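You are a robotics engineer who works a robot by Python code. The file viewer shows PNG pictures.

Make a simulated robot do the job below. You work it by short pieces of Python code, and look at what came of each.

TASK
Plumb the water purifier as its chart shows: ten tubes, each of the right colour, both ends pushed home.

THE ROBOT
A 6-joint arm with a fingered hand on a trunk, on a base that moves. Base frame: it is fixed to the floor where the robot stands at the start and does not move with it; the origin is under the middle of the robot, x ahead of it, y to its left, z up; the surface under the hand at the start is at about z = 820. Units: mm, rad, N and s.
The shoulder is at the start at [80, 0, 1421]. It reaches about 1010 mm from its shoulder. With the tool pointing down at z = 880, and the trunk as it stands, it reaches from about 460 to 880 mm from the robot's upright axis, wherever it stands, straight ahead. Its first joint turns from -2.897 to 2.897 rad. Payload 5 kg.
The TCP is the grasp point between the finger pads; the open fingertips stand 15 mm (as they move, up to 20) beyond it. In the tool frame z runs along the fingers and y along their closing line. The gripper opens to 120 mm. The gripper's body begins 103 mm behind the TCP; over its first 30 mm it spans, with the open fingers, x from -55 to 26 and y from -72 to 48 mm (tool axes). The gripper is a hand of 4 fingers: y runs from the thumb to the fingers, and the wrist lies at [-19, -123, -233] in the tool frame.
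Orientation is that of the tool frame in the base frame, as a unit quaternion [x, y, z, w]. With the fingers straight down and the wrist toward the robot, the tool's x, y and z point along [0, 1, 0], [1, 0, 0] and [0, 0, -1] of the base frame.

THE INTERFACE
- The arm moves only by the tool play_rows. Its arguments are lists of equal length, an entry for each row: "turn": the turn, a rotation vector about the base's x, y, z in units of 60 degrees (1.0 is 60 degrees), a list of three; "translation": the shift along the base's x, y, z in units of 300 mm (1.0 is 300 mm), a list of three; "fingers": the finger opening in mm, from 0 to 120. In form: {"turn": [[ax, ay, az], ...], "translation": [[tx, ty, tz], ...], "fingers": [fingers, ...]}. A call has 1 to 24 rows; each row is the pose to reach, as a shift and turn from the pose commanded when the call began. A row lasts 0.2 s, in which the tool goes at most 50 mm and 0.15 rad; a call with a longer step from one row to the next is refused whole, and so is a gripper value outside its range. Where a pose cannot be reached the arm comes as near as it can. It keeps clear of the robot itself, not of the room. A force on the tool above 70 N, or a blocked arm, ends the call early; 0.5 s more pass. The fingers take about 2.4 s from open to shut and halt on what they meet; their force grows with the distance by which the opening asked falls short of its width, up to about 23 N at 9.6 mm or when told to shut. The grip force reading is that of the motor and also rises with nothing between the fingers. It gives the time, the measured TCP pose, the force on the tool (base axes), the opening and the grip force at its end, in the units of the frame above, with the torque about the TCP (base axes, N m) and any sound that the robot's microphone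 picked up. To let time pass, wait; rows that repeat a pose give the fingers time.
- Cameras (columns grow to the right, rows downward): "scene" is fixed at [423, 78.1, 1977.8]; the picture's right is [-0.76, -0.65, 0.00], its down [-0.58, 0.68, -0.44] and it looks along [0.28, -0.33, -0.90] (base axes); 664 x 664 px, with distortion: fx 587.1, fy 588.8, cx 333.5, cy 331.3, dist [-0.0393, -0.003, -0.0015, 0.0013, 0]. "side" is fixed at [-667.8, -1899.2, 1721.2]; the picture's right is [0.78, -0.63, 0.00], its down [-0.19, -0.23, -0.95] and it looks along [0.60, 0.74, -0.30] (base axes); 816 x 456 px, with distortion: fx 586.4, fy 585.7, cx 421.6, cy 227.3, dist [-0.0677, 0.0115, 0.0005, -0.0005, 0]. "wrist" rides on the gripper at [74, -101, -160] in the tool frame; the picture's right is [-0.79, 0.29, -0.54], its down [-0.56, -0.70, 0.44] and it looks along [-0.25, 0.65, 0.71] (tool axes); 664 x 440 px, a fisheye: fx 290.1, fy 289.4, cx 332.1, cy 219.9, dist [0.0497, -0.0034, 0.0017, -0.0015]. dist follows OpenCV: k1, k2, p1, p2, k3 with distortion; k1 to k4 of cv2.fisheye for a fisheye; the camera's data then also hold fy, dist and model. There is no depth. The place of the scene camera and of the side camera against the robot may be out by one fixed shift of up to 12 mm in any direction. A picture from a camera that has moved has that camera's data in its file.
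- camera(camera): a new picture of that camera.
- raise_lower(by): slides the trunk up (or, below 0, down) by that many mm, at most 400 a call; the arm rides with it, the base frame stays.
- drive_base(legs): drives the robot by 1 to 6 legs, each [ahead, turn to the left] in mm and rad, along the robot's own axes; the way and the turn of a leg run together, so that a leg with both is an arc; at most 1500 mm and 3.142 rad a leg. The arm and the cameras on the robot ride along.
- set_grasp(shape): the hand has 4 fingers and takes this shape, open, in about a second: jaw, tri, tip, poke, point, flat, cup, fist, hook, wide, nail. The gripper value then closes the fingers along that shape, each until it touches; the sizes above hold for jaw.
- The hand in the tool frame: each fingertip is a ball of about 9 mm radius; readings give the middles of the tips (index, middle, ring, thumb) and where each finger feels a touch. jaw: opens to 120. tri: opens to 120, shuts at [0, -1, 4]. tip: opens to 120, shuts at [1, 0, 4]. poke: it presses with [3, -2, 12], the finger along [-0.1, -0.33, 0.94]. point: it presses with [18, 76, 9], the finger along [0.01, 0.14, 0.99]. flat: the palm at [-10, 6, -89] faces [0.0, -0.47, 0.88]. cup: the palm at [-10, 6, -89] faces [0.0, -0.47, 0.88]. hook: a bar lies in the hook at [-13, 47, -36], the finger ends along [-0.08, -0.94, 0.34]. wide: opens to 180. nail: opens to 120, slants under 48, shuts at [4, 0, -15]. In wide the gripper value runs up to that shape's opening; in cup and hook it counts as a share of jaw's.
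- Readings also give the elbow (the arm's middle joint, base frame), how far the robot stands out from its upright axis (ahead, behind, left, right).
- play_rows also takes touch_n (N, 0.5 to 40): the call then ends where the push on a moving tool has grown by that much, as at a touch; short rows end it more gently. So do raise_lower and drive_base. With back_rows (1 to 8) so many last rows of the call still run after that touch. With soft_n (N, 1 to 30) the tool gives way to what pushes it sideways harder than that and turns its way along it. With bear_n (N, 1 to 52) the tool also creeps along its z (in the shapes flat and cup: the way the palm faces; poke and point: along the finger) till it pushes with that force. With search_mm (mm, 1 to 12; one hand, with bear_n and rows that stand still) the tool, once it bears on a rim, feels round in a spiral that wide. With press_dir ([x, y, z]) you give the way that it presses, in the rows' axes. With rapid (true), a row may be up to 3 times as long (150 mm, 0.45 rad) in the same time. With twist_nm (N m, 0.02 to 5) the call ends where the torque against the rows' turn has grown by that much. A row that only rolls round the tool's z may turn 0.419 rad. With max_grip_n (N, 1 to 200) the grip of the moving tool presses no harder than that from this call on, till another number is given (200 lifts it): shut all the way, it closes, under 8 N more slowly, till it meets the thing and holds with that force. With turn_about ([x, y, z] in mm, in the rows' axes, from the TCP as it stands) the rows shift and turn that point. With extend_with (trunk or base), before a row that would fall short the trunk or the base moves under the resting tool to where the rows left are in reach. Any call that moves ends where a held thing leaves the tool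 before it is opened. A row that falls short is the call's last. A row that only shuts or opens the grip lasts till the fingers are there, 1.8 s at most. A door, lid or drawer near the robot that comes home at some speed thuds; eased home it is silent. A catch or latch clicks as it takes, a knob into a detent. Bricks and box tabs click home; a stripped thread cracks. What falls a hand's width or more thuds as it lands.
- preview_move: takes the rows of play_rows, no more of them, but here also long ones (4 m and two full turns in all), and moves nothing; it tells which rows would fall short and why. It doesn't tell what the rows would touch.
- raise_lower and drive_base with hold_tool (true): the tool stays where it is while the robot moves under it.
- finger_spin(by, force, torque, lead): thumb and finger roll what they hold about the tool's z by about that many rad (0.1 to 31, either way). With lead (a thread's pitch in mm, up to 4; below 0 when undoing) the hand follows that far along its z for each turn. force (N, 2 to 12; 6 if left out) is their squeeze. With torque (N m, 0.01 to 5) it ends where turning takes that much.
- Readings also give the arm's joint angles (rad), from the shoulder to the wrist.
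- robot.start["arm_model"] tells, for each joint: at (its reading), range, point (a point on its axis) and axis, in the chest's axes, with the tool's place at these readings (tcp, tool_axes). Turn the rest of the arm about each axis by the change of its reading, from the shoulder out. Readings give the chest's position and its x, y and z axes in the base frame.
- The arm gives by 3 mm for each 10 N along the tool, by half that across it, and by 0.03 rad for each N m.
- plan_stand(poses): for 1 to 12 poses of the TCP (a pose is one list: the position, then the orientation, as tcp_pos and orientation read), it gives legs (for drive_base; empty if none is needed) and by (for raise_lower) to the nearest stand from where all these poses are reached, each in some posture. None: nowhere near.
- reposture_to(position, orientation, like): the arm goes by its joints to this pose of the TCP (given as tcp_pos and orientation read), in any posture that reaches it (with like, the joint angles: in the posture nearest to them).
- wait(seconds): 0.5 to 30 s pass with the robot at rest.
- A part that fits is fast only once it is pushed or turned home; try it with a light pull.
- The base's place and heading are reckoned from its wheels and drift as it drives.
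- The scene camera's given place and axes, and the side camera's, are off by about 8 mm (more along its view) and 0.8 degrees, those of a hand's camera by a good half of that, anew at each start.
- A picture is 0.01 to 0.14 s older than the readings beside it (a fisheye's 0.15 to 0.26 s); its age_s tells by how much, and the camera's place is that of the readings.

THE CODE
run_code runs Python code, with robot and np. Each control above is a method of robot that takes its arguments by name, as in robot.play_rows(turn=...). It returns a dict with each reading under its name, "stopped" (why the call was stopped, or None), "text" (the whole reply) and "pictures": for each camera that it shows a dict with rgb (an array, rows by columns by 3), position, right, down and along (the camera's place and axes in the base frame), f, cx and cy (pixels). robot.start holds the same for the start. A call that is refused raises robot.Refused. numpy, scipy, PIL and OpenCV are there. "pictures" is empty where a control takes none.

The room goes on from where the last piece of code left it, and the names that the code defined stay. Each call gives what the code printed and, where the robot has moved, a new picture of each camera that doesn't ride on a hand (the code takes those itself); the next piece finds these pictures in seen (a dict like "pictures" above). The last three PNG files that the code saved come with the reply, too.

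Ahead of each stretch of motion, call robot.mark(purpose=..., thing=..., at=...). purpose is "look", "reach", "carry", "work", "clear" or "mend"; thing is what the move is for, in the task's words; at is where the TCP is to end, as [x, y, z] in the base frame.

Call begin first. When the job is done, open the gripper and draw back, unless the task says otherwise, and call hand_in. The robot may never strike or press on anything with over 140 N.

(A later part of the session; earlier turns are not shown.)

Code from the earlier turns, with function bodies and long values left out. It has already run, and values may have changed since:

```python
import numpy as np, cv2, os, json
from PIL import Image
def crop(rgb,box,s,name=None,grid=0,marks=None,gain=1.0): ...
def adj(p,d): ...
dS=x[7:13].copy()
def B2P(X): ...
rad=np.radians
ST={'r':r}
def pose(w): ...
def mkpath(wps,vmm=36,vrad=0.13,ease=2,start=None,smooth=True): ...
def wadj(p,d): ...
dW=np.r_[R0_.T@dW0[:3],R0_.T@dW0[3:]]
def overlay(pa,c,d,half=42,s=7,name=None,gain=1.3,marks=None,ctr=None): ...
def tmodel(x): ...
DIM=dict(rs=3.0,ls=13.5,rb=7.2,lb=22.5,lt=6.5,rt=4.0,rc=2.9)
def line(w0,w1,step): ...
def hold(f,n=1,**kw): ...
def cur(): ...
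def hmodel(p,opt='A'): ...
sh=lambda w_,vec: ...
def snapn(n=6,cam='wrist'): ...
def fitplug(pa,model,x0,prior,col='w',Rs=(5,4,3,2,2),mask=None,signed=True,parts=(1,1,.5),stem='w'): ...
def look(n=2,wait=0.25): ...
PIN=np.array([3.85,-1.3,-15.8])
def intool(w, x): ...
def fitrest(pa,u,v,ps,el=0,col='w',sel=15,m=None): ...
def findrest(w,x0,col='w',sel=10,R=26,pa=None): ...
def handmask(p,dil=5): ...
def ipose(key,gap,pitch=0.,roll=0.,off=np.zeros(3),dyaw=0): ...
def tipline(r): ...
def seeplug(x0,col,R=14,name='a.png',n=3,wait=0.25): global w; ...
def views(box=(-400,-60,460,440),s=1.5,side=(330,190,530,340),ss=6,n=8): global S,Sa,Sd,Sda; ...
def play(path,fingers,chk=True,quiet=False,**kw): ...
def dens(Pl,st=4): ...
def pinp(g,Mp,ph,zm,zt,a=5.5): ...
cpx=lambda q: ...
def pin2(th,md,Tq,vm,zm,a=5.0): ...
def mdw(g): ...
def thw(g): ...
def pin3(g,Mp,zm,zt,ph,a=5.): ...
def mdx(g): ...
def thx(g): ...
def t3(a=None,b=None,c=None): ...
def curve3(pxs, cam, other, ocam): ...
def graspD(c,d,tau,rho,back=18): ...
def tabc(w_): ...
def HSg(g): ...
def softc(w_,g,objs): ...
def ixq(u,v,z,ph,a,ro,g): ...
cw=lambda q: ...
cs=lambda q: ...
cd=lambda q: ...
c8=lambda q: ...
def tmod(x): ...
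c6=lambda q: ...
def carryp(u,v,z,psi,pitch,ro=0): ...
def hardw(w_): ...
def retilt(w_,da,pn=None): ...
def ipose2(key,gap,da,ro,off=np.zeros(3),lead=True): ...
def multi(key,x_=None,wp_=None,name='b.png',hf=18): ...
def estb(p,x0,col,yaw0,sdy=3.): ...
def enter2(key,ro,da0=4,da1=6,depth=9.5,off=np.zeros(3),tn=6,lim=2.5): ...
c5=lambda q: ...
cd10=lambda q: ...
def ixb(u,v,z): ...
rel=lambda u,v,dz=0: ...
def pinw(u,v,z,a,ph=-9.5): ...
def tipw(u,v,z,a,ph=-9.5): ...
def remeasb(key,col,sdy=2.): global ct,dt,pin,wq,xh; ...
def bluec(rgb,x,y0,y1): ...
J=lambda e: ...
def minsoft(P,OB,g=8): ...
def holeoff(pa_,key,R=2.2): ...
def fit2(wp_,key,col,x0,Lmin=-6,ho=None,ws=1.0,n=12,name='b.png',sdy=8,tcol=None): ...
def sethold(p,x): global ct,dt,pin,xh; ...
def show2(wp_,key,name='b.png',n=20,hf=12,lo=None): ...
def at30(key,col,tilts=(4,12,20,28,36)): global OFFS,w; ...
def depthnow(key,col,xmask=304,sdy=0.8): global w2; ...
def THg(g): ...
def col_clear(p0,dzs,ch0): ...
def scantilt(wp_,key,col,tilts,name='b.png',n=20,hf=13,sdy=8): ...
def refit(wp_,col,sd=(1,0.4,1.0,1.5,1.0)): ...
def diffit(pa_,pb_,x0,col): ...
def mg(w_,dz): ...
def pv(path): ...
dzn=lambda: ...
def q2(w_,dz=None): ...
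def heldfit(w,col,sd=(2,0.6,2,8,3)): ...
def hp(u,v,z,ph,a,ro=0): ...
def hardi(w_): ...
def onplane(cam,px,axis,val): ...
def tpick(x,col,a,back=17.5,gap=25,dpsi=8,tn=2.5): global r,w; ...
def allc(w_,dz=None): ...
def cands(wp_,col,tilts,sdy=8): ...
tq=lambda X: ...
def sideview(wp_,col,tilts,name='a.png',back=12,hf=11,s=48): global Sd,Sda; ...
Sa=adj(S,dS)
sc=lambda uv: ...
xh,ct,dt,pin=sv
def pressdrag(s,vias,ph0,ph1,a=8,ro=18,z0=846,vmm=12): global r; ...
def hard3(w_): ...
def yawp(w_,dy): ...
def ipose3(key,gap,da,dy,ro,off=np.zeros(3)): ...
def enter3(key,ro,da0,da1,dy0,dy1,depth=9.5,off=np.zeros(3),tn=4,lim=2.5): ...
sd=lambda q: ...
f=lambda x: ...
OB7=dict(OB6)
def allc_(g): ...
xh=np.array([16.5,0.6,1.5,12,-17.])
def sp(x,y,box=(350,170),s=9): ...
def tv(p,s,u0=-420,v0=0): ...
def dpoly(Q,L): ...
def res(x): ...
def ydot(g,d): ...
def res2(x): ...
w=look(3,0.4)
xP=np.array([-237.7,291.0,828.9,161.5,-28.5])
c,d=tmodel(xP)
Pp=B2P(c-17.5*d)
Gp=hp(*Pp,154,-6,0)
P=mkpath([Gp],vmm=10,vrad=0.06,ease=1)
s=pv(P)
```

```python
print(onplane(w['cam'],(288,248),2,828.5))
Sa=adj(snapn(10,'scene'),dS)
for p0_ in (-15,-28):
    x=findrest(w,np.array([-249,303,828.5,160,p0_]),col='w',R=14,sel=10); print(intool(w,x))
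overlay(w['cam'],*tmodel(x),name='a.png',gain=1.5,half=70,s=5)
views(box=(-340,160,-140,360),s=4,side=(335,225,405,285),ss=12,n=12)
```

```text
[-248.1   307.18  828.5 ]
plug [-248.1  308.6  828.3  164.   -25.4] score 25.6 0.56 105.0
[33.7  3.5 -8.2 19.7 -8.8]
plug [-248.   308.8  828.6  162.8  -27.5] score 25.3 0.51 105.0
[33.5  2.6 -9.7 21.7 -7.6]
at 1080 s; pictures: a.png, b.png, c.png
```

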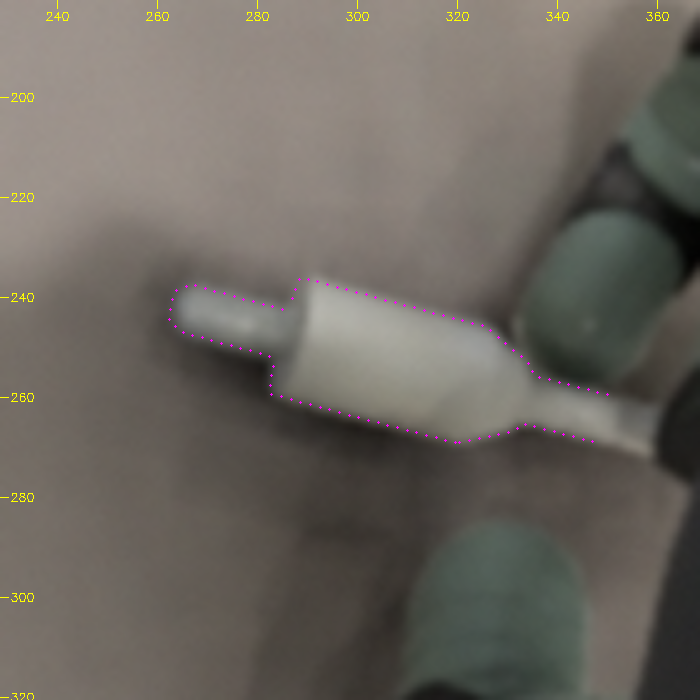

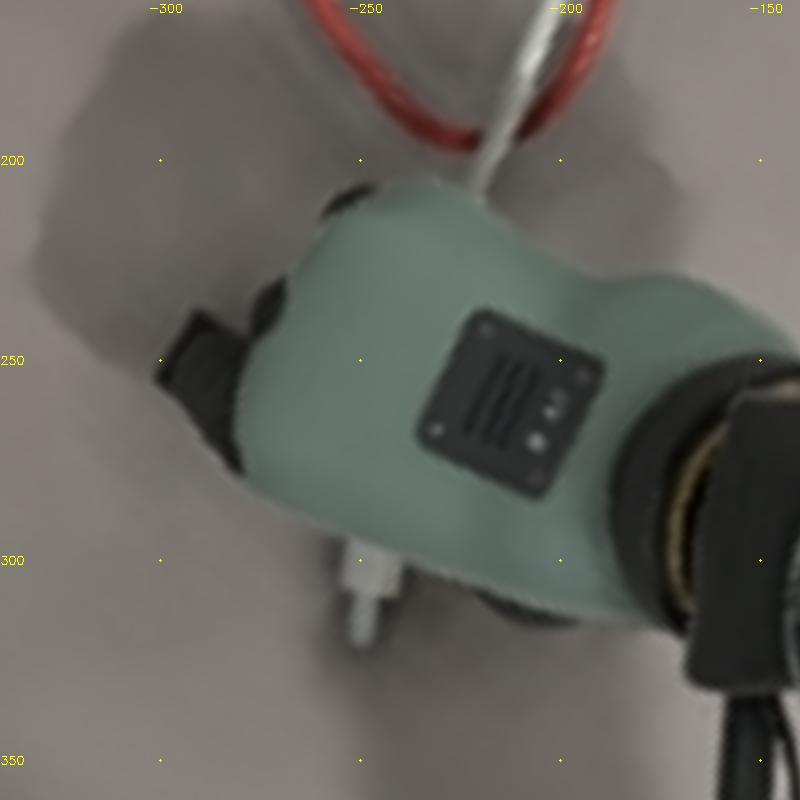

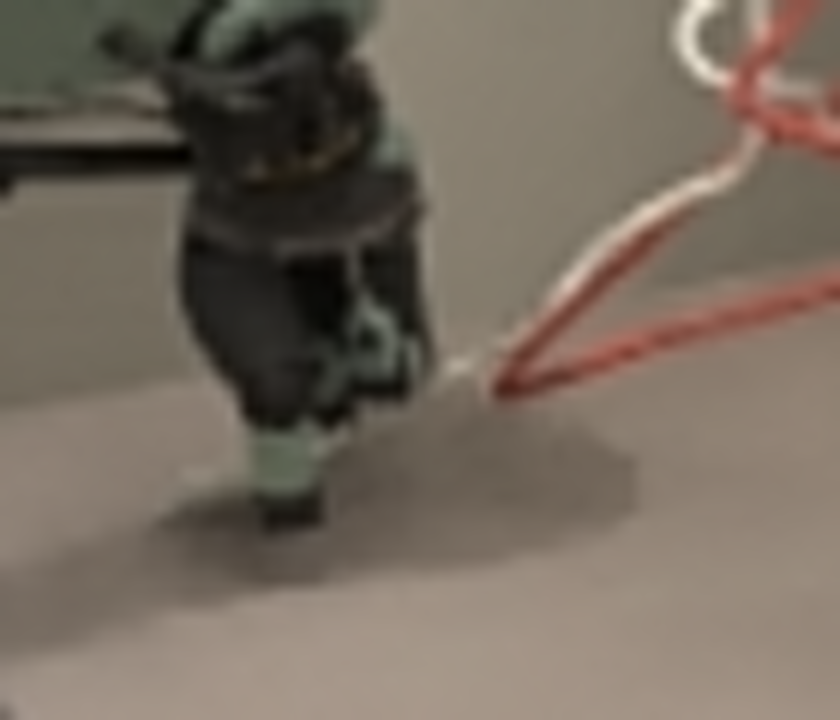

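```python
xP=x.copy(); c,d=tmodel(xP); Pp=B2P(c-19*d); print(Pp)
Gp=hp(*Pp,157,-9,0); ST['cmd']=w['true'].copy()
P=mkpath([Gp],vmm=7,vrad=0.05,ease=1)
r=play(P,24,chk=False)
x=seeplug(xP,'w',R=22,wait=0.4)
```

```text
[-242.99  292.74  837.41]
t1081.1 at [-240.7  285.   824.4  156.9   -9.2    0.1] F [-0.2  0.5  0.2] gap 25.3 grip 0.1 tips [3.6, 21.5, -14.1] [3.2, -21.9, -17.2] {'stops so far': '1, the hardest at 90 N'}
true [-241.3  286.1  823.9  157.    -9.1    0. ] cmd [-241.7  286.5  822.4  157.    -9.     0. ] holes 0
tips [array([-263.3,  283. ,  837.2]), array([-223.4,  300. ,  840.3])]
plug [-250.7  298.3  829.1  163.3  -29.6] score 21.4 0.74 83.0
in tool (back,y,h,tilt,yaw) [11.8  6.3  4.1 20.7 -5.4]
at 1082 s; pictures: scene, side, a.png
```

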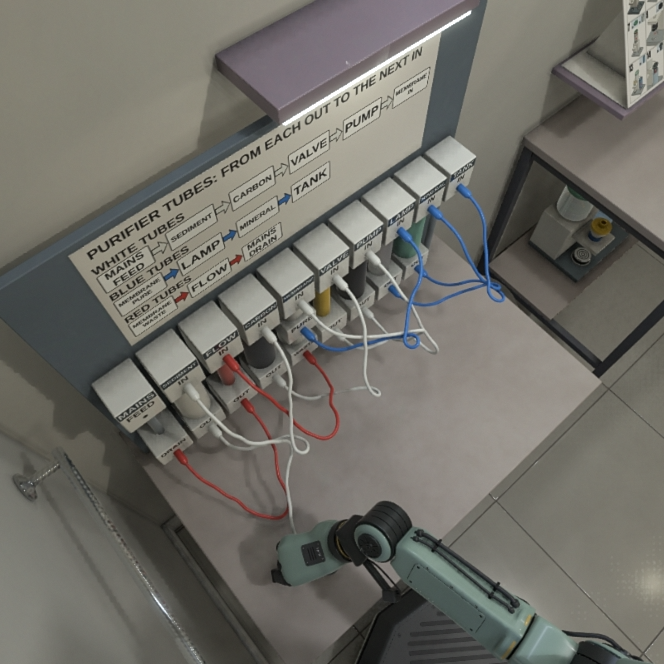

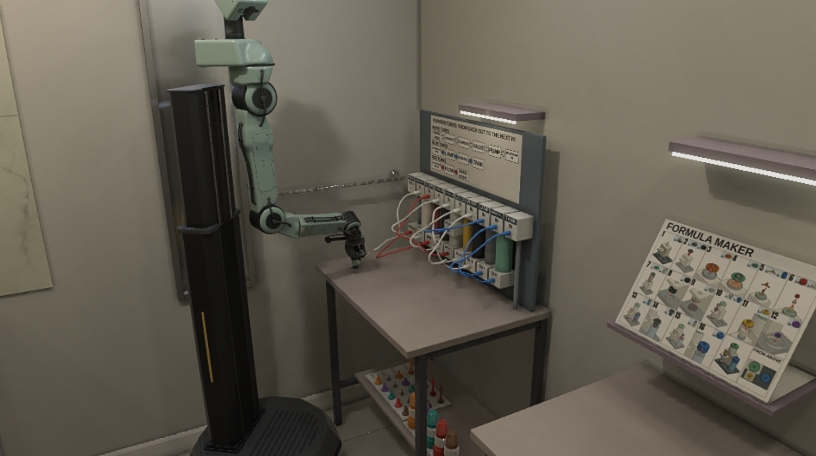

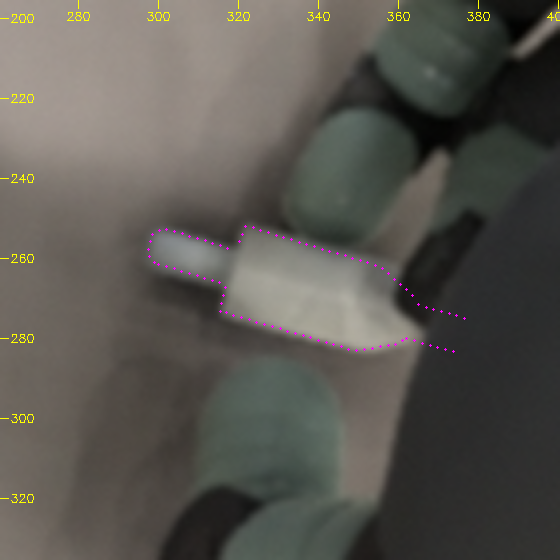

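```python
xP=x.copy(); c,d=tmodel(xP); t,Rm=pose(w['true']); Pp=B2P(c-18*d-5.0*Rm[:,1]); print(Pp)
Gp=hp(*Pp,156.5,-8.5,0)
P=mkpath([Gp],vmm=5,vrad=0.05,ease=1)
r=play(P,24,chk=False)
x=seeplug(xP,'w',R=14,wait=0.4); it=intool(w,x)
if 15.5<it[0]<20 and abs(it[2])<2.0:
    r=hold(0,1,max_grip_n=200); w=look(3)
    x0=np.array([it[0],0,0.5,it[3],-8.]); xn,inf=fitplug(wadj(w,dW),hmodel(w),x0,lambda x:1.5*(x-x0)/np.array([3,0.6,2,3,3]),col='g',stem='g',mask=handmask(w,3),Rs=(5,4,3,2,2),parts=(.7,1,0)); print(xn.round(1),inf['rms'],inf['W'],tipline(r))
    sethold(w,xn); overlay(wadj(w,dW),*hmodel(w)(xn),name='b.png',half=60,s=5,gain=1.6); ST['cmd']=w['true'].copy()
```

```text
[-241.61  285.31  838.01]
t1083.5 at [-238.5  278.4  823.1  156.2   -8.7    0. ] F [-0.8 -1.4  0.1] gap 25.3 grip 0.1 tips [3.6, 21.5, -14.1] [3.2, -21.9, -17.2] {'stops so far': '1, the hardest at 90 N'}
true [-240.2  279.   821.5  156.4   -8.6   -0.1] cmd [-240.4  279.2  823.   156.5   -8.5    0. ] holes 0
tips [array([-262.2,  275.6,  834.9]), array([-222.4,  293. ,  838. ])]
plug [-247.6  280.9  829.2  162.3  -30.4] score 11.5 0.72 60.0
in tool (back,y,h,tilt,yaw) [ 1.8  7.5  7.1 21.9 -5.1]
at 1084 s; pictures: scene, side, a.png
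```

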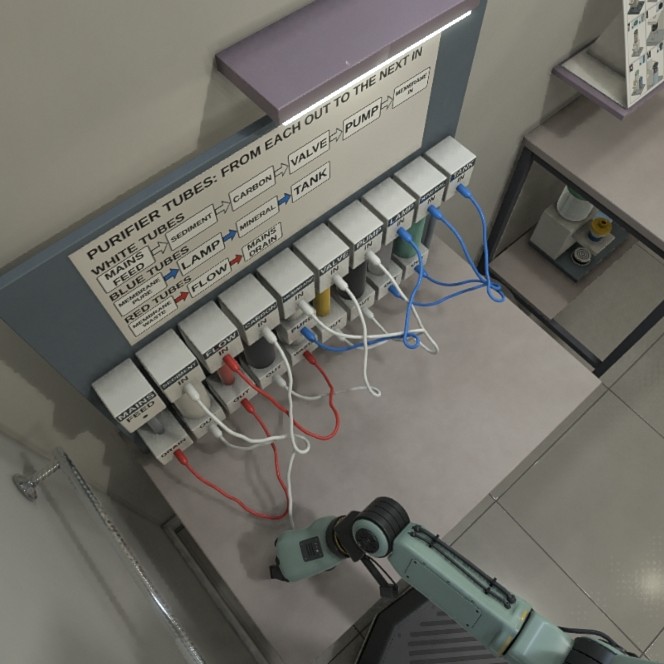

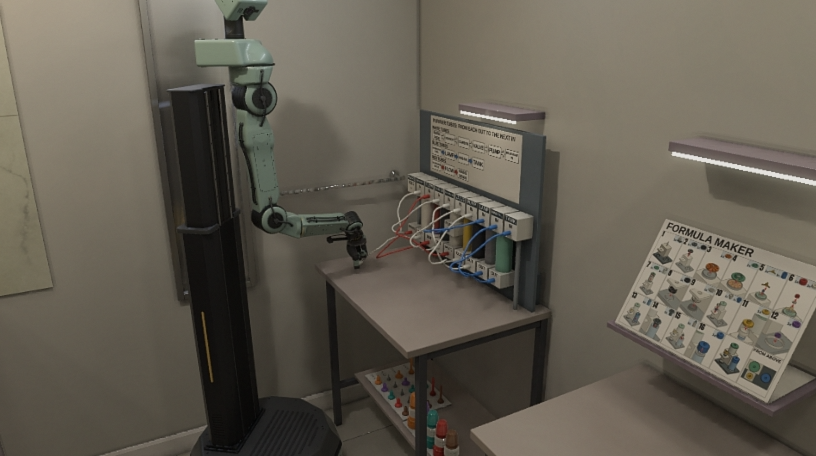

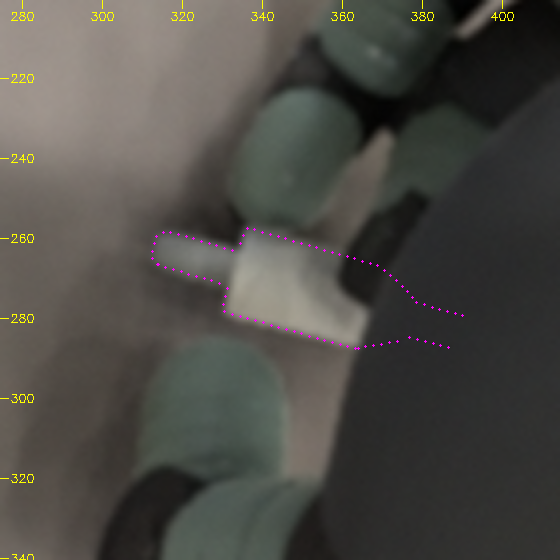

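```python
xP=x.copy()
for k in range(2):
    x=seeplug(xP,'w',R=14,wait=0.5); xP=x.copy(); print(w['r']['time'])
views(box=(-340,40,-60,340),s=3.4,side=(335,185,425,285),ss=10,n=12)
```

```text
true [-240.2  279.   821.5  156.4   -8.6   -0.1] cmd [-240.2  279.   821.5  156.4   -8.6   -0.1] holes 0
tips [array([-262.2,  275.6,  834.9]), array([-222.4,  293. ,  838. ])]
plug [-247.6  281.   829.3  162.1  -31. ] score 18.1 0.76 60.0
in tool (back,y,h,tilt,yaw) [ 1.9  7.4  6.9 22.5 -5. ]
1083.5
true [-240.2  279.   821.5  156.4   -8.6   -0.1] cmd [-240.2  279.   821.5  156.4   -8.6   -0.1] holes 0
tips [array([-262.2,  275.6,  834.9]), array([-222.4,  293. ,  838. ])]
plug [-247.4  281.1  829.3  162.8  -31.5] score 18.0 0.66 59.0
in tool (back,y,h,tilt,yaw) [ 1.9  7.2  6.9 23.1 -5.5]
1083.5
at 1084 s; pictures: a.png, b.png, c.png
```

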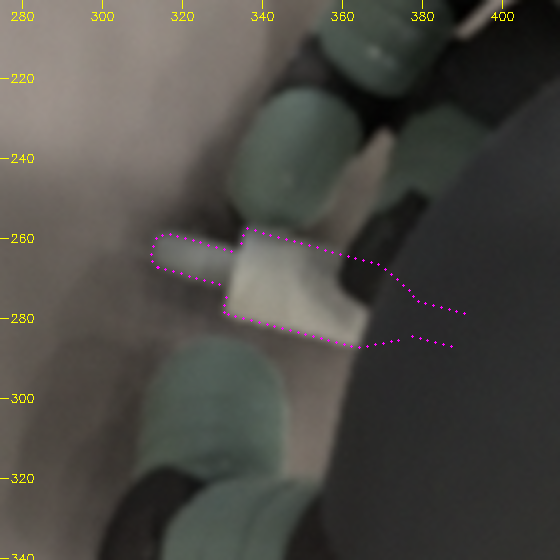

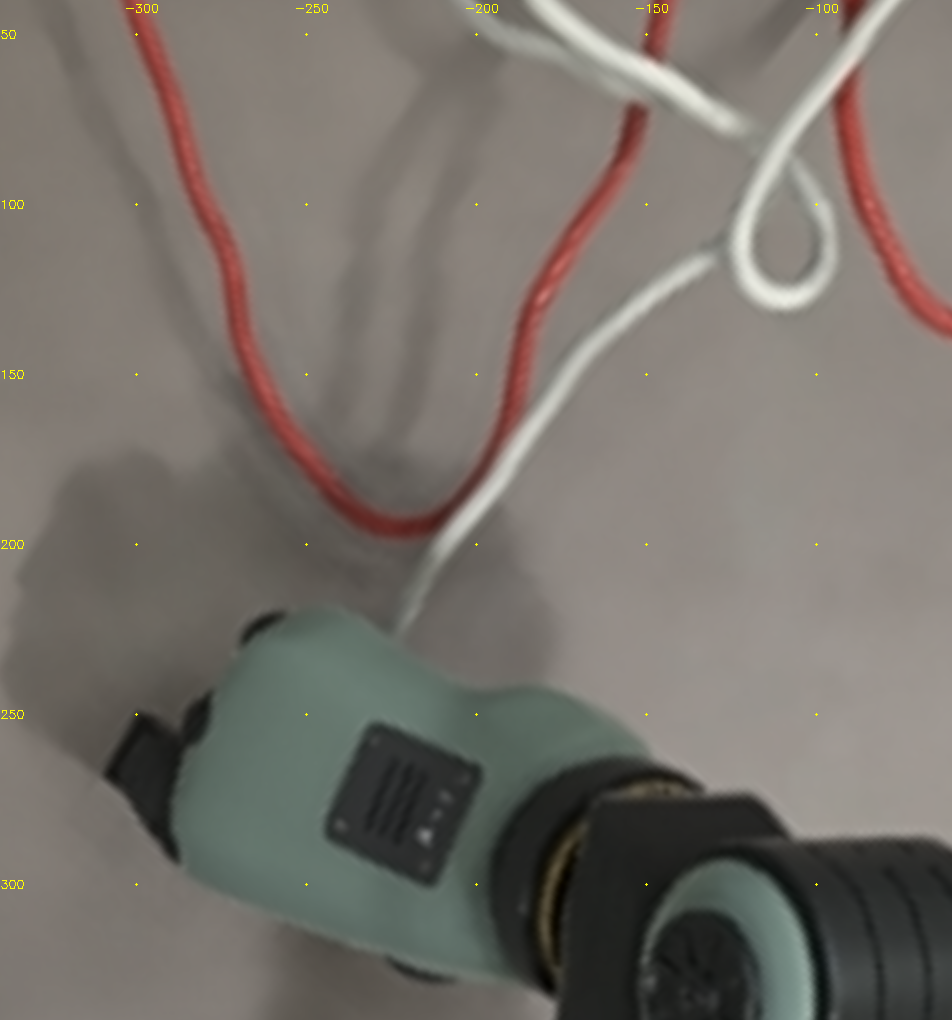

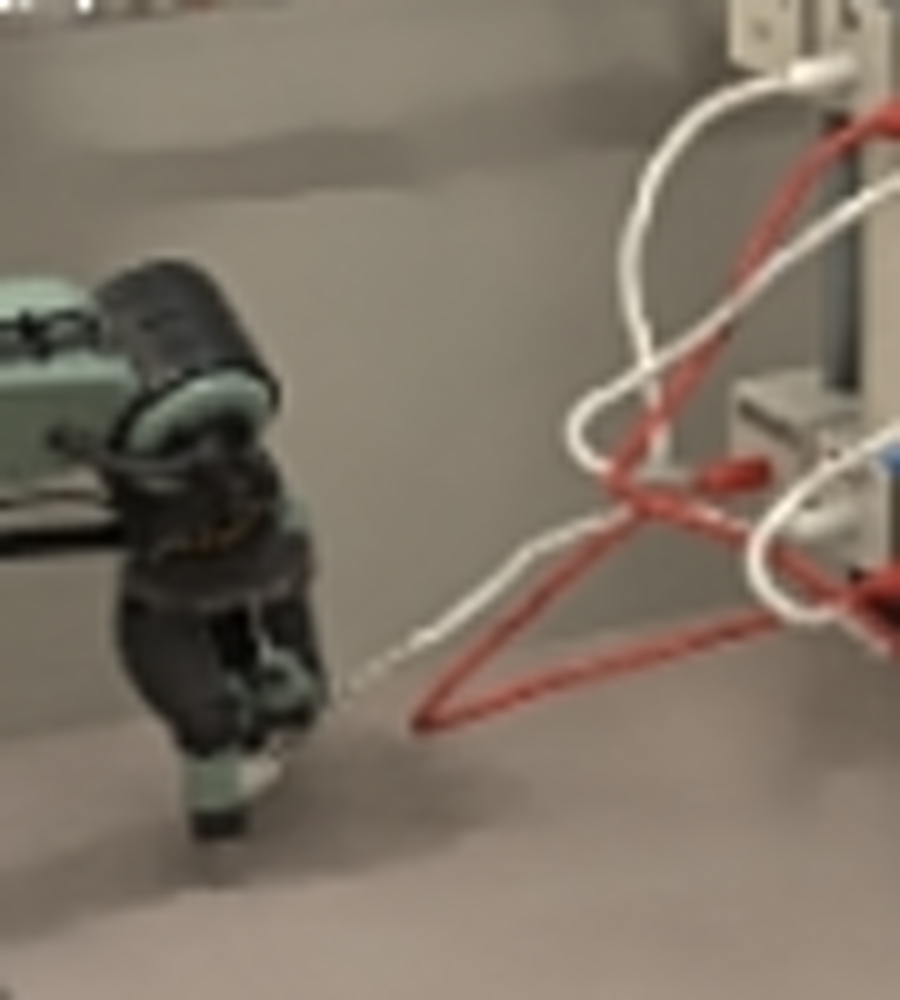

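```python
xP=np.array([-247.5,281.0,829.3,162.4,-31.0]); c,d=tmodel(xP); t,Rm=pose(w['true']); Pp=B2P(c-18.3*d-2.0*Rm[:,1]); print(Pp)
Gp=hp(*Pp,156.5,-10,0); print(softc(Gp,24,{'R2':OB7['R2']}))
P=mkpath([Gp],vmm=7,vrad=0.05,ease=1)
r=play(P,24,chk=False)
x=seeplug(xP,'w',R=16,wait=0.3); it=intool(w,x)
if 15.0<it[0]<20.5 and abs(it[2])<2.2:
    r=hold(0,1,max_grip_n=200); w=look(3)
    x0=np.array([it[0],0,0.5,it[3],-8.]); xn,inf=fitplug(wadj(w,dW),hmodel(w),x0,lambda x:1.5*(x-x0)/np.array([3,0.6,2,3,3]),col='g',stem='g',mask=handmask(w,3),Rs=(5,4,3,2,2),parts=(.7,1,0)); print(xn.round(1),inf['rms'],inf['W'],tipline(r))
    sethold(w,xn); overlay(wadj(w,dW),*hmodel(w)(xn),name='b.png',half=60,s=5,gain=1.6); ST['cmd']=w['true'].copy()
```

```text
[-240.92  266.85  838.72]
R2:21(20) tab 8 hard 72
t1084.6 at [-237.7  259.2  825.6  156.3  -10.     0. ] F [-0.1  0.3 -0.5] gap 25.3 grip 0.1 tips [3.6, 21.5, -14.1] [3.2, -21.9, -17.2] {'stops so far': '1, the hardest at 90 N'}
true [-237.4  260.2  822.6  156.4  -10.     0. ] cmd [-239.5  260.3  823.8  156.5  -10.     0. ] holes 0
tips [array([-259.5,  257. ,  835.9]), array([-219.8,  274.5,  839. ])]
plug [-246.2  270.5  829.5  161.3  -32. ] score 20.4 0.61 80.0
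in tool (back,y,h,tilt,yaw) [ 9.4  5.9  3.3 22.2 -4.2]
at 1085 s; pictures: scene, side, a.png
```

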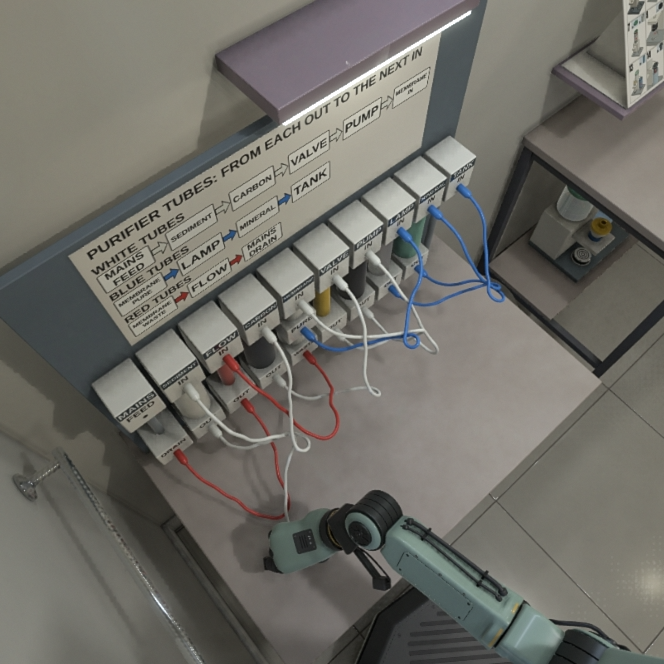

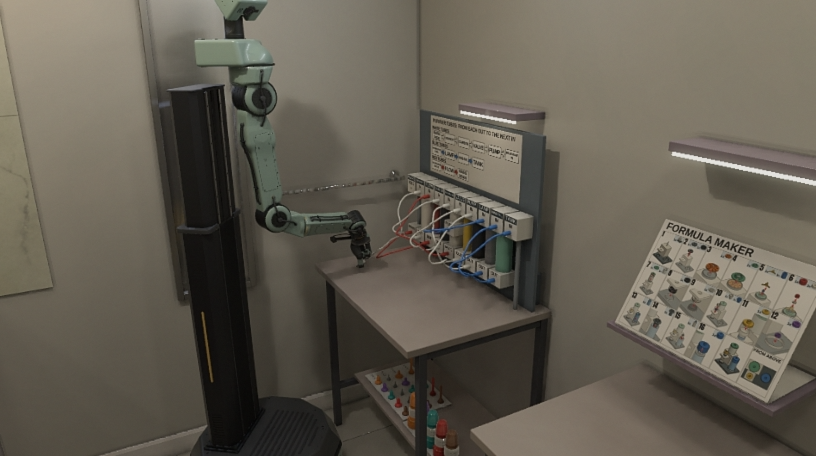

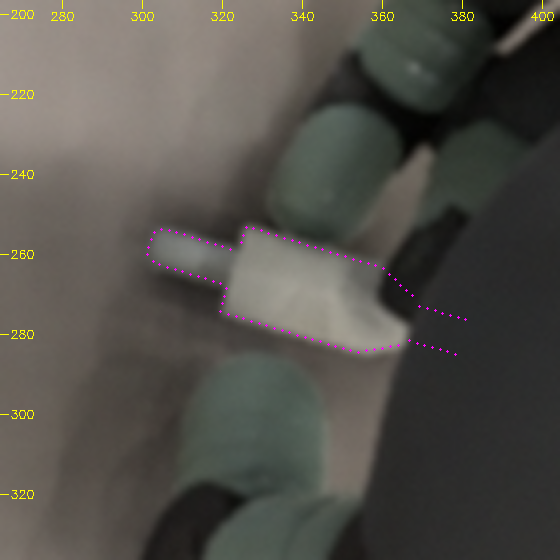

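```python
xP=x.copy(); t,Rm=pose(w['true']); p0=B2P(t+Rm@PIN); hd=np.array([np.sin(rad(161)),np.cos(rad(161)),0]); Pp=p0+16*hd+np.array([-1.5,0,0]); Pp[2]=838.4; print(p0,Pp)
Gp=hp(*Pp,155,-11,0); print(softc(Gp,24,{'R2':OB7['R2']}))
P=mkpath([Gp],vmm=9,vrad=0.05,ease=0)
r=play(P,24,chk=False)
xP[:2]+=7*hd[:2]
x=seeplug(xP,'w',R=16,wait=0.3); it=intool(w,x)
if 14.8<it[0]<20.5 and abs(it[2])<2.2:
    r=hold(0,1,max_grip_n=200); w=look(3)
    x0=np.array([it[0],0,0.5,it[3],-8.]); xn,inf=fitplug(wadj(w,dW),hmodel(w),x0,lambda x:1.5*(x-x0)/np.array([3,0.6,2,3,3]),col='g',stem='g',mask=handmask(w,3),Rs=(5,4,3,2,2),parts=(.7,1,0)); print(xn.round(1),inf['rms'],inf['W'],tipline(r))
    sethold(w,xn); overlay(wadj(w,dW),*hmodel(w)(xn),name='b.png',half=60,s=5,gain=1.6); ST['cmd']=w['true'].copy()
```

```text
[-238.87  266.65  837.52] [-235.16  251.52  838.4 ]
R2:8(20) tab 8 hard 71
t1085.3 at [-236.   245.2  825.2  155.   -10.9   -0.2] F [ 0.4 -0.4  0.6] gap 25.3 grip 0.0 tips [3.6, 21.5, -14.1] [3.2, -21.9, -17.2] {'stops so far': '1, the hardest at 90 N'}
true [-235.1  245.1  825.3  155.1  -10.8   -0.3] cmd [-233.5  244.8  823.6  155.   -11.     0. ] holes 0
tips [array([-257.1,  241.7,  838.6]), array([-217.8,  260.1,  841.5])]
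plug [-247.2  264.4  829.8  155.8  -34. ] score 22.9 0.73 91.0
in tool (back,y,h,tilt,yaw) [18.9  4.4 -0.4 23.2 -0.8]
t1086.8 at [-234.3  245.9  826.2  154.8  -11.1   -0.2] F [-0.2 -0.1  0.6] mean [ 0.2 -0.  -0. ] gap 7.9 grip 23.3 tips [5.5, 11.7, -14.7] [1.9, -15.9, -17.0] touch [[4.8, 6.3, -15.8], None, None, [3.3, -8.9, -16.6]] {'stops so far': '1, the hardest at 90 N'}
true [-234.   244.5  824.8  155.1  -10.8   -0.3] cmd [-235.1  245.1  825.3  155.1  -10.8   -0.3] holes 0
[22.5  0.2 -1.9 22.7 -7.4] 1.05 42.0 7.431407971172507
at 1087 s; pictures: scene, side, a.png, b.png
```

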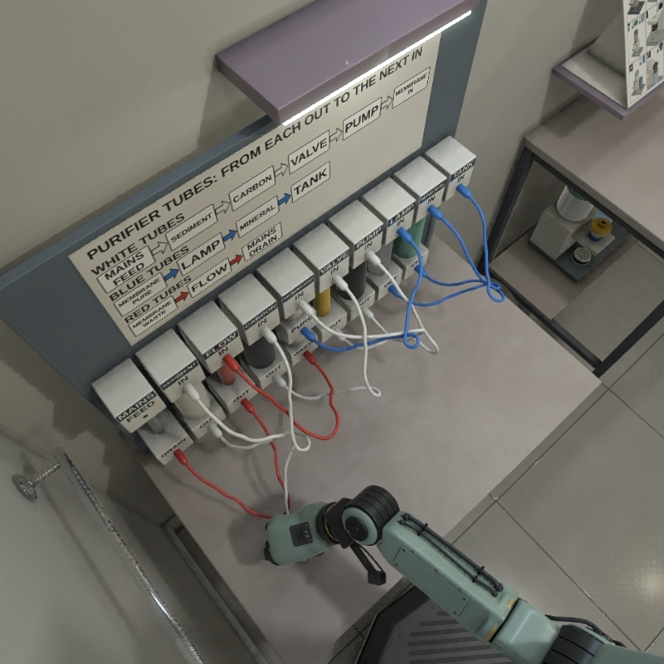

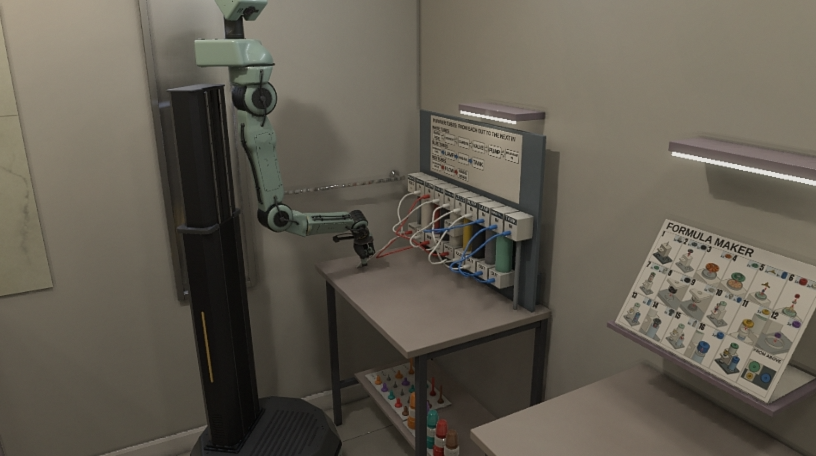

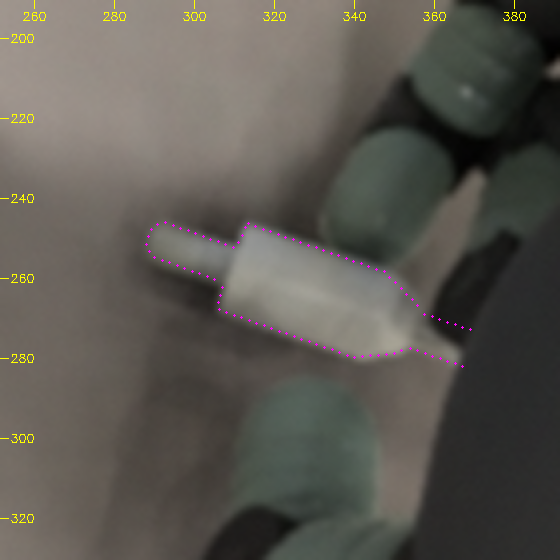

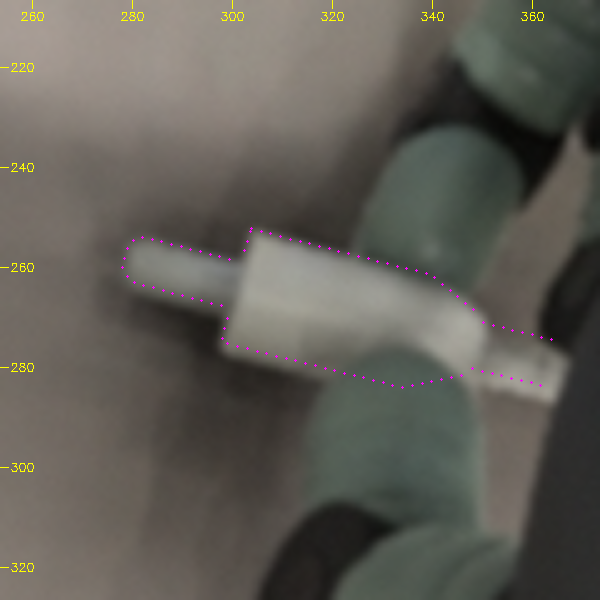

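```python
print(DIM)
t,Rm=pose(cur()); dW_=Rm@dt
g=sh(cur(),5.0*dW_)
robot.mark(purpose="reach", thing="last white tube's second plug (better grip)", at=[float(v) for v in pose(g)[0]])
r=hold(17,1); r=play([g],17,chk=False)
xP=np.r_[B2P(t+Rm@ct),161,-33]
x=seeplug(xP,'w',R=12,wait=0.3); it=intool(w,x)
if 13.0<it[0]<17.8 and abs(it[2])<2.5:
    r=hold(0,1,max_grip_n=200); w=look(3)
    x0=np.array([it[0]+1,0,0.5,it[3],-8.]); xn,inf=fitplug(wadj(w,dW),hmodel(w),x0,lambda x:1.5*(x-x0)/np.array([3,0.6,2,3,3]),col='g',stem='g',mask=handmask(w,3),Rs=(5,4,3,2,2),parts=(.7,1,0)); print(xn.round(1),inf['rms'],inf['W'],tipline(r))
    sethold(w,xn); overlay(wadj(w,dW),*hmodel(w)(xn),name='b.png',half=60,s=5,gain=1.6); ST['cmd']=w['true'].copy()
```

```text
{'rs': 2.85, 'ls': 13.8, 'rb': 7.1, 'lb': 22.5, 'lt': 6.5, 'rt': 4.0, 'rc': 2.9}
t1087.9 at [-234.3  245.8  826.3  155.   -11.    -0.3] F [-1.  -0.1 -0.6] mean [-0.1  0.  -0.1] gap 17.6 grip 0.3 tips [4.0, 17.9, -14.2] [3.3, -18.9, -16.9] {'stops so far': '1, the hardest at 90 N'}
t1088.5 at [-236.5  249.8  822.8  154.8  -11.1   -0.3] F [ 0.3  0.4 -0.1] gap 17.9 grip 0.0 tips [4.0, 17.9, -14.2] [3.3, -18.9, -16.9] {'stops so far': '1, the hardest at 90 N'}
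true [-237.5  248.9  822.2  155.1  -10.9   -0.3] cmd [-235.2  248.5  822.   155.1  -10.8   -0.3] holes 0
tips [array([-256.4,  247.4,  835.4]), array([-222.9,  262.8,  838. ])]
plug [-246.8  273.9  829.9  155.7  -34.3] score 21.2 0.66 97.0
in tool (back,y,h,tilt,yaw) [20.3 -0.4 -5.4 23.4 -0.7]
at 1089 s; pictures: scene, side, a.png
```

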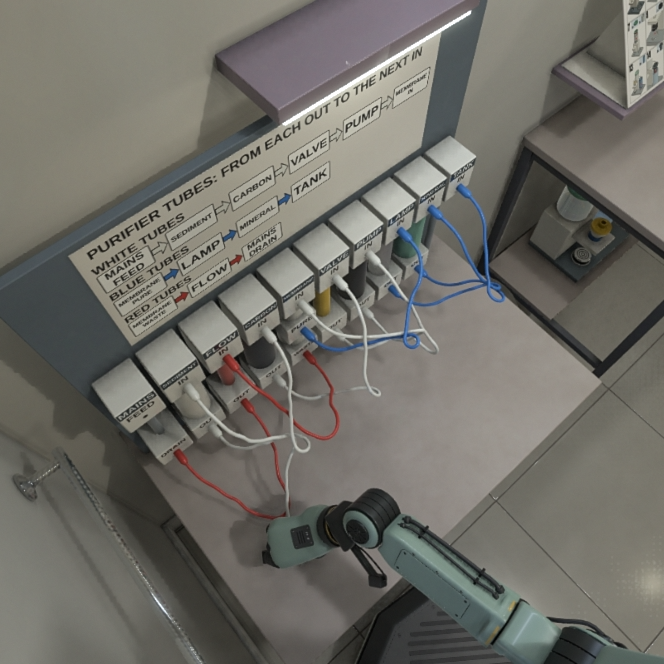

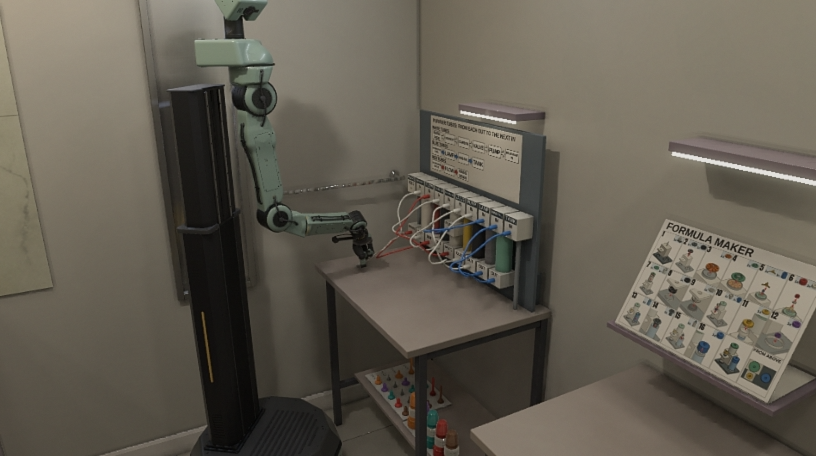

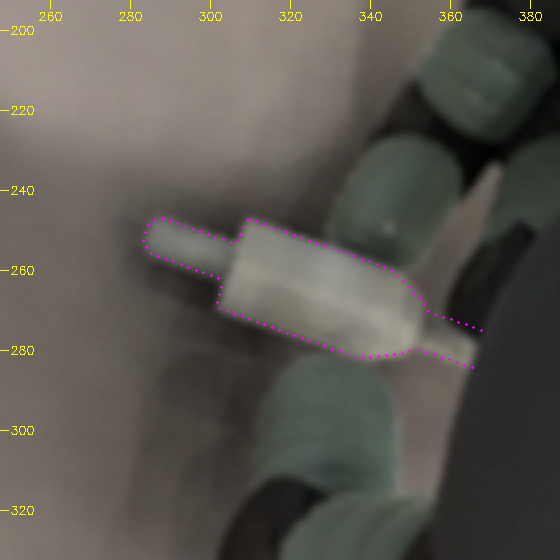

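```python
xP=x.copy(); t,Rm=pose(w['true']); p0=B2P(t+Rm@PIN); hd=-np.array([np.sin(rad(155.5)),np.cos(rad(155.5)),0]); Pp=p0+7.5*hd; Pp[2]=839.2; print(p0,Pp)
Gp=hp(*Pp,154,-12,0)
r=play(line(cur(),Gp,4.5),17.5,chk=False)
xP[:2]+=2*hd[:2]
x=seeplug(xP,'w',R=12,wait=0.3); it=intool(w,x)
if 13.5<it[0]<18.5 and abs(it[2])<2.6:
    r=hold(0,1,max_grip_n=200); w=look(3)
    x0=np.array([it[0]+1,0,0.5,it[3],-8.]); xn,inf=fitplug(wadj(w,dW),hmodel(w),x0,lambda x:1.5*(x-x0)/np.array([3,0.6,2,3,3]),col='g',stem='g',mask=handmask(w,3),Rs=(5,4,3,2,2),parts=(.7,1,0)); print(xn.round(1),inf['rms'],inf['W'],tipline(r))
    sethold(w,xn); overlay(wadj(w,dW),*hmodel(w)(xn),name='b.png',half=60,s=5,gain=1.6); ST['cmd']=w['true'].copy()
```

```text
[-239.05  255.65  836.94] [-242.16  262.48  839.2 ]
t1089.4 at [-239.8  255.1  825.4  153.9  -12.    -0.2] F [-0.5 -0.1  0.2] gap 17.9 grip 0.1 tips [4.0, 17.9, -14.2] [3.3, -18.9, -16.9] {'stops so far': '1, the hardest at 90 N'}
true [-239.8  255.6  824.3  154.   -11.9   -0. ] cmd [-240.2  255.6  824.5  154.   -12.     0. ] holes 0
tips [array([-258.9,  253.9,  837.3]), array([-225.7,  269.9,  840.1])]
plug [-248.   275.   830.2  156.4  -36.8] score 21.3 0.71 80.0
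in tool (back,y,h,tilt,yaw) [16.4  0.8 -1.4 24.9 -1.9]
t1090.7 at [-240.   255.3  825.5  154.   -12.1   -0.1] F [-0.3  1.5 -0.5] mean [0.  0.  0.3] gap 9.2 grip 23.0 tips [5.2, 12.5, -15.9] [2.4, -16.0, -16.7] touch [[3.9, 5.4, -14.9], None, None, [3.2, -7.7, -15.5]] {'stops so far': '1, the hardest at 90 N'}
true [-239.9  255.9  824.4  154.   -11.8   -0. ] cmd [-239.8  255.6  824.3  154.   -11.9   -0. ] holes 0
[17.6  0.3 -1.6 24.3 -6.9] 0.8 35.0 5.6110522725440655
at 1091 s; pictures: scene, side, a.png, b.png
```

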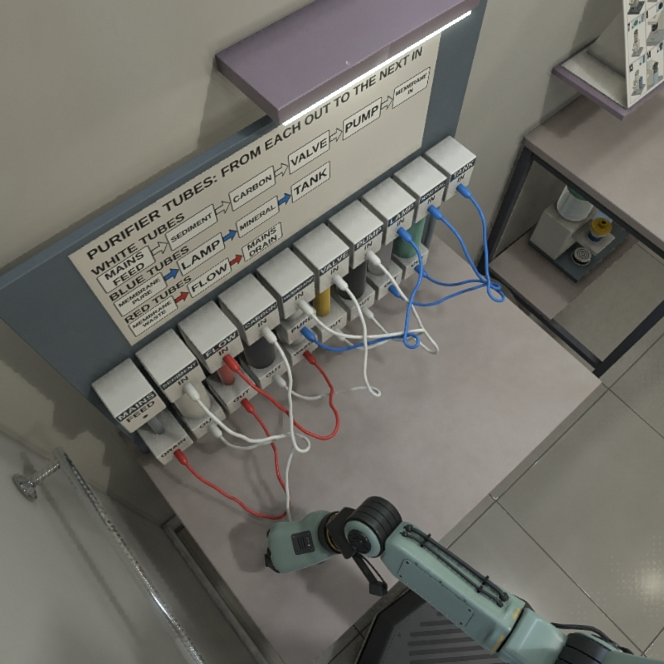

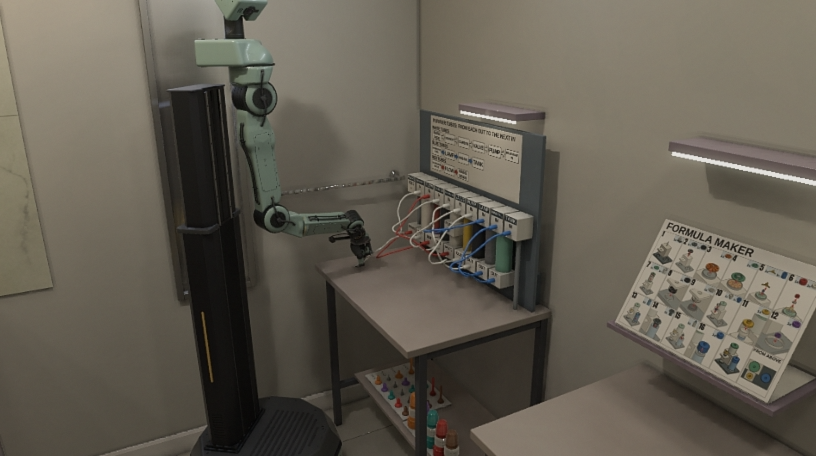

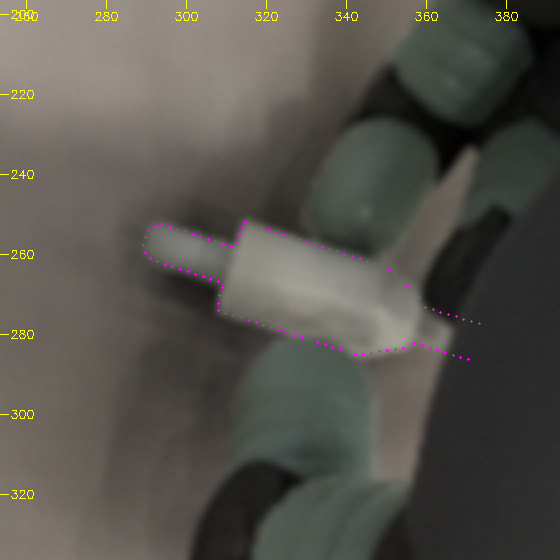

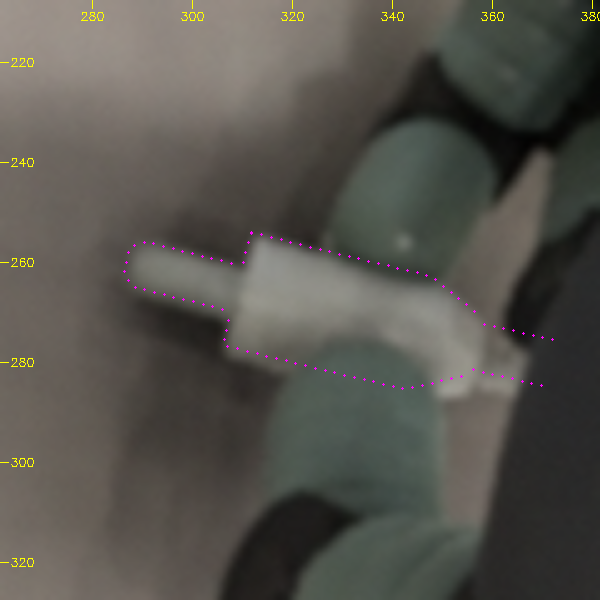

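```python
key='MAINS_T'; xkeep=xh.copy()
OS={'SEDplug':dens([(-227.7,-7,1110),(-227.7,22,1110)]),'Ycord':dens([(-227.7,22,1110),(-228,45,1108),(-227,62,1102),(-226,90,1080)])}
for tl,yw in ((24,-7),(14,-7),(14,-15),(16,-24),(10,-20)):
  sethold(w,[17.6,0.3,0,tl,yw])
  for RO in (6,10,14):
    g=ipose3(key,2,4,max(0,-yw-18),RO); g2=yawp(retilt(ipose(key,-13.8,0,RO),max(0,17-tl)),max(0,-yw-11))
    print(tl,yw,RO,np.round(g[3:],0),hard3(g),mg(g,130),'||',np.round(g2[3:],0),softc(g2,6,OS),softc(g2,20,OS)[:14],hard3(g2),mg(g2,130))
sethold(w,xkeep)
```

```text
24 -7 6 [-7. 27.  6.] front 48(9) wall 19 bar 58 other 79  0.27j4 || [-7. 23.  6.] SEDplug:11(15) Ycord:11(15) tab 275 hard 20 SEDplug:11(15) front 29(9) wall 20 bar 65 other 51  0.29j4
24 -7 10 [-7. 27. 10.] front 48(9) wall 33 bar 66 other 78  0.27j4 || [-7. 23. 10.] SEDplug:8(15) Ycord:7(15) tab 272 hard 28 SEDplug:8(15)  front 28(9) wall 35 bar 73 other 50  0.29j4
24 -7 14 [-7. 26. 14.] front 48(9) wall 47 bar 74 other 78  0.27j4 || [-7. 22. 14.] SEDplug:4(15) Ycord:4(15) tab 269 hard 28 SEDplug:4(15)  front 28(9) wall 50 bar 80 other 50  0.28j4
14 -7 6 [-7. 17.  6.] front 37(9) wall 26 bar 71 other 49  0.22j4 || [-7. 16.  6.] SEDplug:11(15) Ycord:11(15) tab 275 hard 21 SEDplug:11(15) front 21(9) wall 25 bar 74 other 31  0.28j4
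14 -7 10 [-7. 17. 10.] front 37(9) wall 40 bar 79 other 49  0.21j4 || [-7. 16. 10.] SEDplug:7(15) Ycord:7(15) tab 272 hard 21 SEDplug:7(15)  front 21(9) wall 40 bar 81 other 30  0.26j4
14 -7 14 [-7. 16. 14.] front 36(9) wall 56 bar 86 other 49  0.21j4 || [-7. 15. 14.] SEDplug:4(15) Ycord:4(15) tab 269 hard 20 SEDplug:4(15)  front 20(9) wall 55 bar 88 other 30  0.25j4
14 -15 6 [-15.  16.   7.] front 40(9) wall 19 bar 67 other 35  0.22j4 || [-11.  15.   6.] SEDplug:13(15) Ycord:13(15) tab 275 hard 20 SEDplug:13(15) front 22(9) wall 20 bar 72 other 22  0.30j4
14 -15 10 [-15.  15.  11.] front 40(9) wall 34 bar 75 other 35  0.20j4 || [-11.  14.  10.] SEDplug:9(15) Ycord:9(15) tab 272 hard 21 SEDplug:9(15)  front 21(9) wall 35 bar 79 other 21  0.27j4
14 -15 14 [-16.  14.  15.] front 39(9) wall 49 bar 82 other 35  0.19j4 || [-12.  13.  14.] SEDplug:6(15) Ycord:5(15) tab 270 hard 20 SEDplug:6(15)  front 20(9) wall 51 bar 86 other 20  0.25j4
16 -24 6 [-18.  17.   7.] front 42(9) wall 19 bar 67 other 34  0.22j4 || [-11.  15.   5.] SEDplug:13(15) Ycord:13(15) tab 275 hard 20 SEDplug:13(15) front 21(9) wall 20 bar 72 other 20  0.31j4
16 -24 10 [-19.  16.  11.] front 42(9) wall 34 bar 74 other 33  0.20j4 || [-11.  13.   9.] SEDplug:10(15) Ycord:9(15) tab 273 hard 16 SEDplug:10(15) front 20(9) wall 35 bar 80 other 16  0.28j4
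16 -24 14 [-19.  14.  14.] front 41(9) wall 50 bar 82 other 31  0.18j4 || [-12.  11.  13.] SEDplug:6(15) Ycord:6(15) tab 270 hard 14 SEDplug:6(15)  front 18(9) wall 50 bar 87 other 14  0.25j4
10 -20 6 [-18.  12.   7.] front 36(9) wall 24 bar 72 other 19  0.28j4 || [-11.  15.   6.] SEDplug:13(15) Ycord:13(15) tab 275 hard 20 SEDplug:13(15) front 22(9) wall 20 bar 72 other 21  0.31j4
10 -20 10 [-18.  10.  11.] front 36(9) wall 39 bar 80 other 19  0.21j4 || [-11.  14.   9.] SEDplug:9(15) Ycord:9(15) tab 272 hard 18 SEDplug:9(15)  front 20(9) wall 35 bar 80 other 18  0.27j4
10 -20 14 [-19.   9.  14.] front 35(9) wall 55 bar 87 other 18  0.19j4 || [-12.  12.  13.] SEDplug:6(15) Ycord:6(15) tab 270 hard 16 SEDplug:6(15)  front 19(9) wall 51 bar 87 other 16  0.25j4
at 1091 s; pictures: none, as the robot has not moved
```

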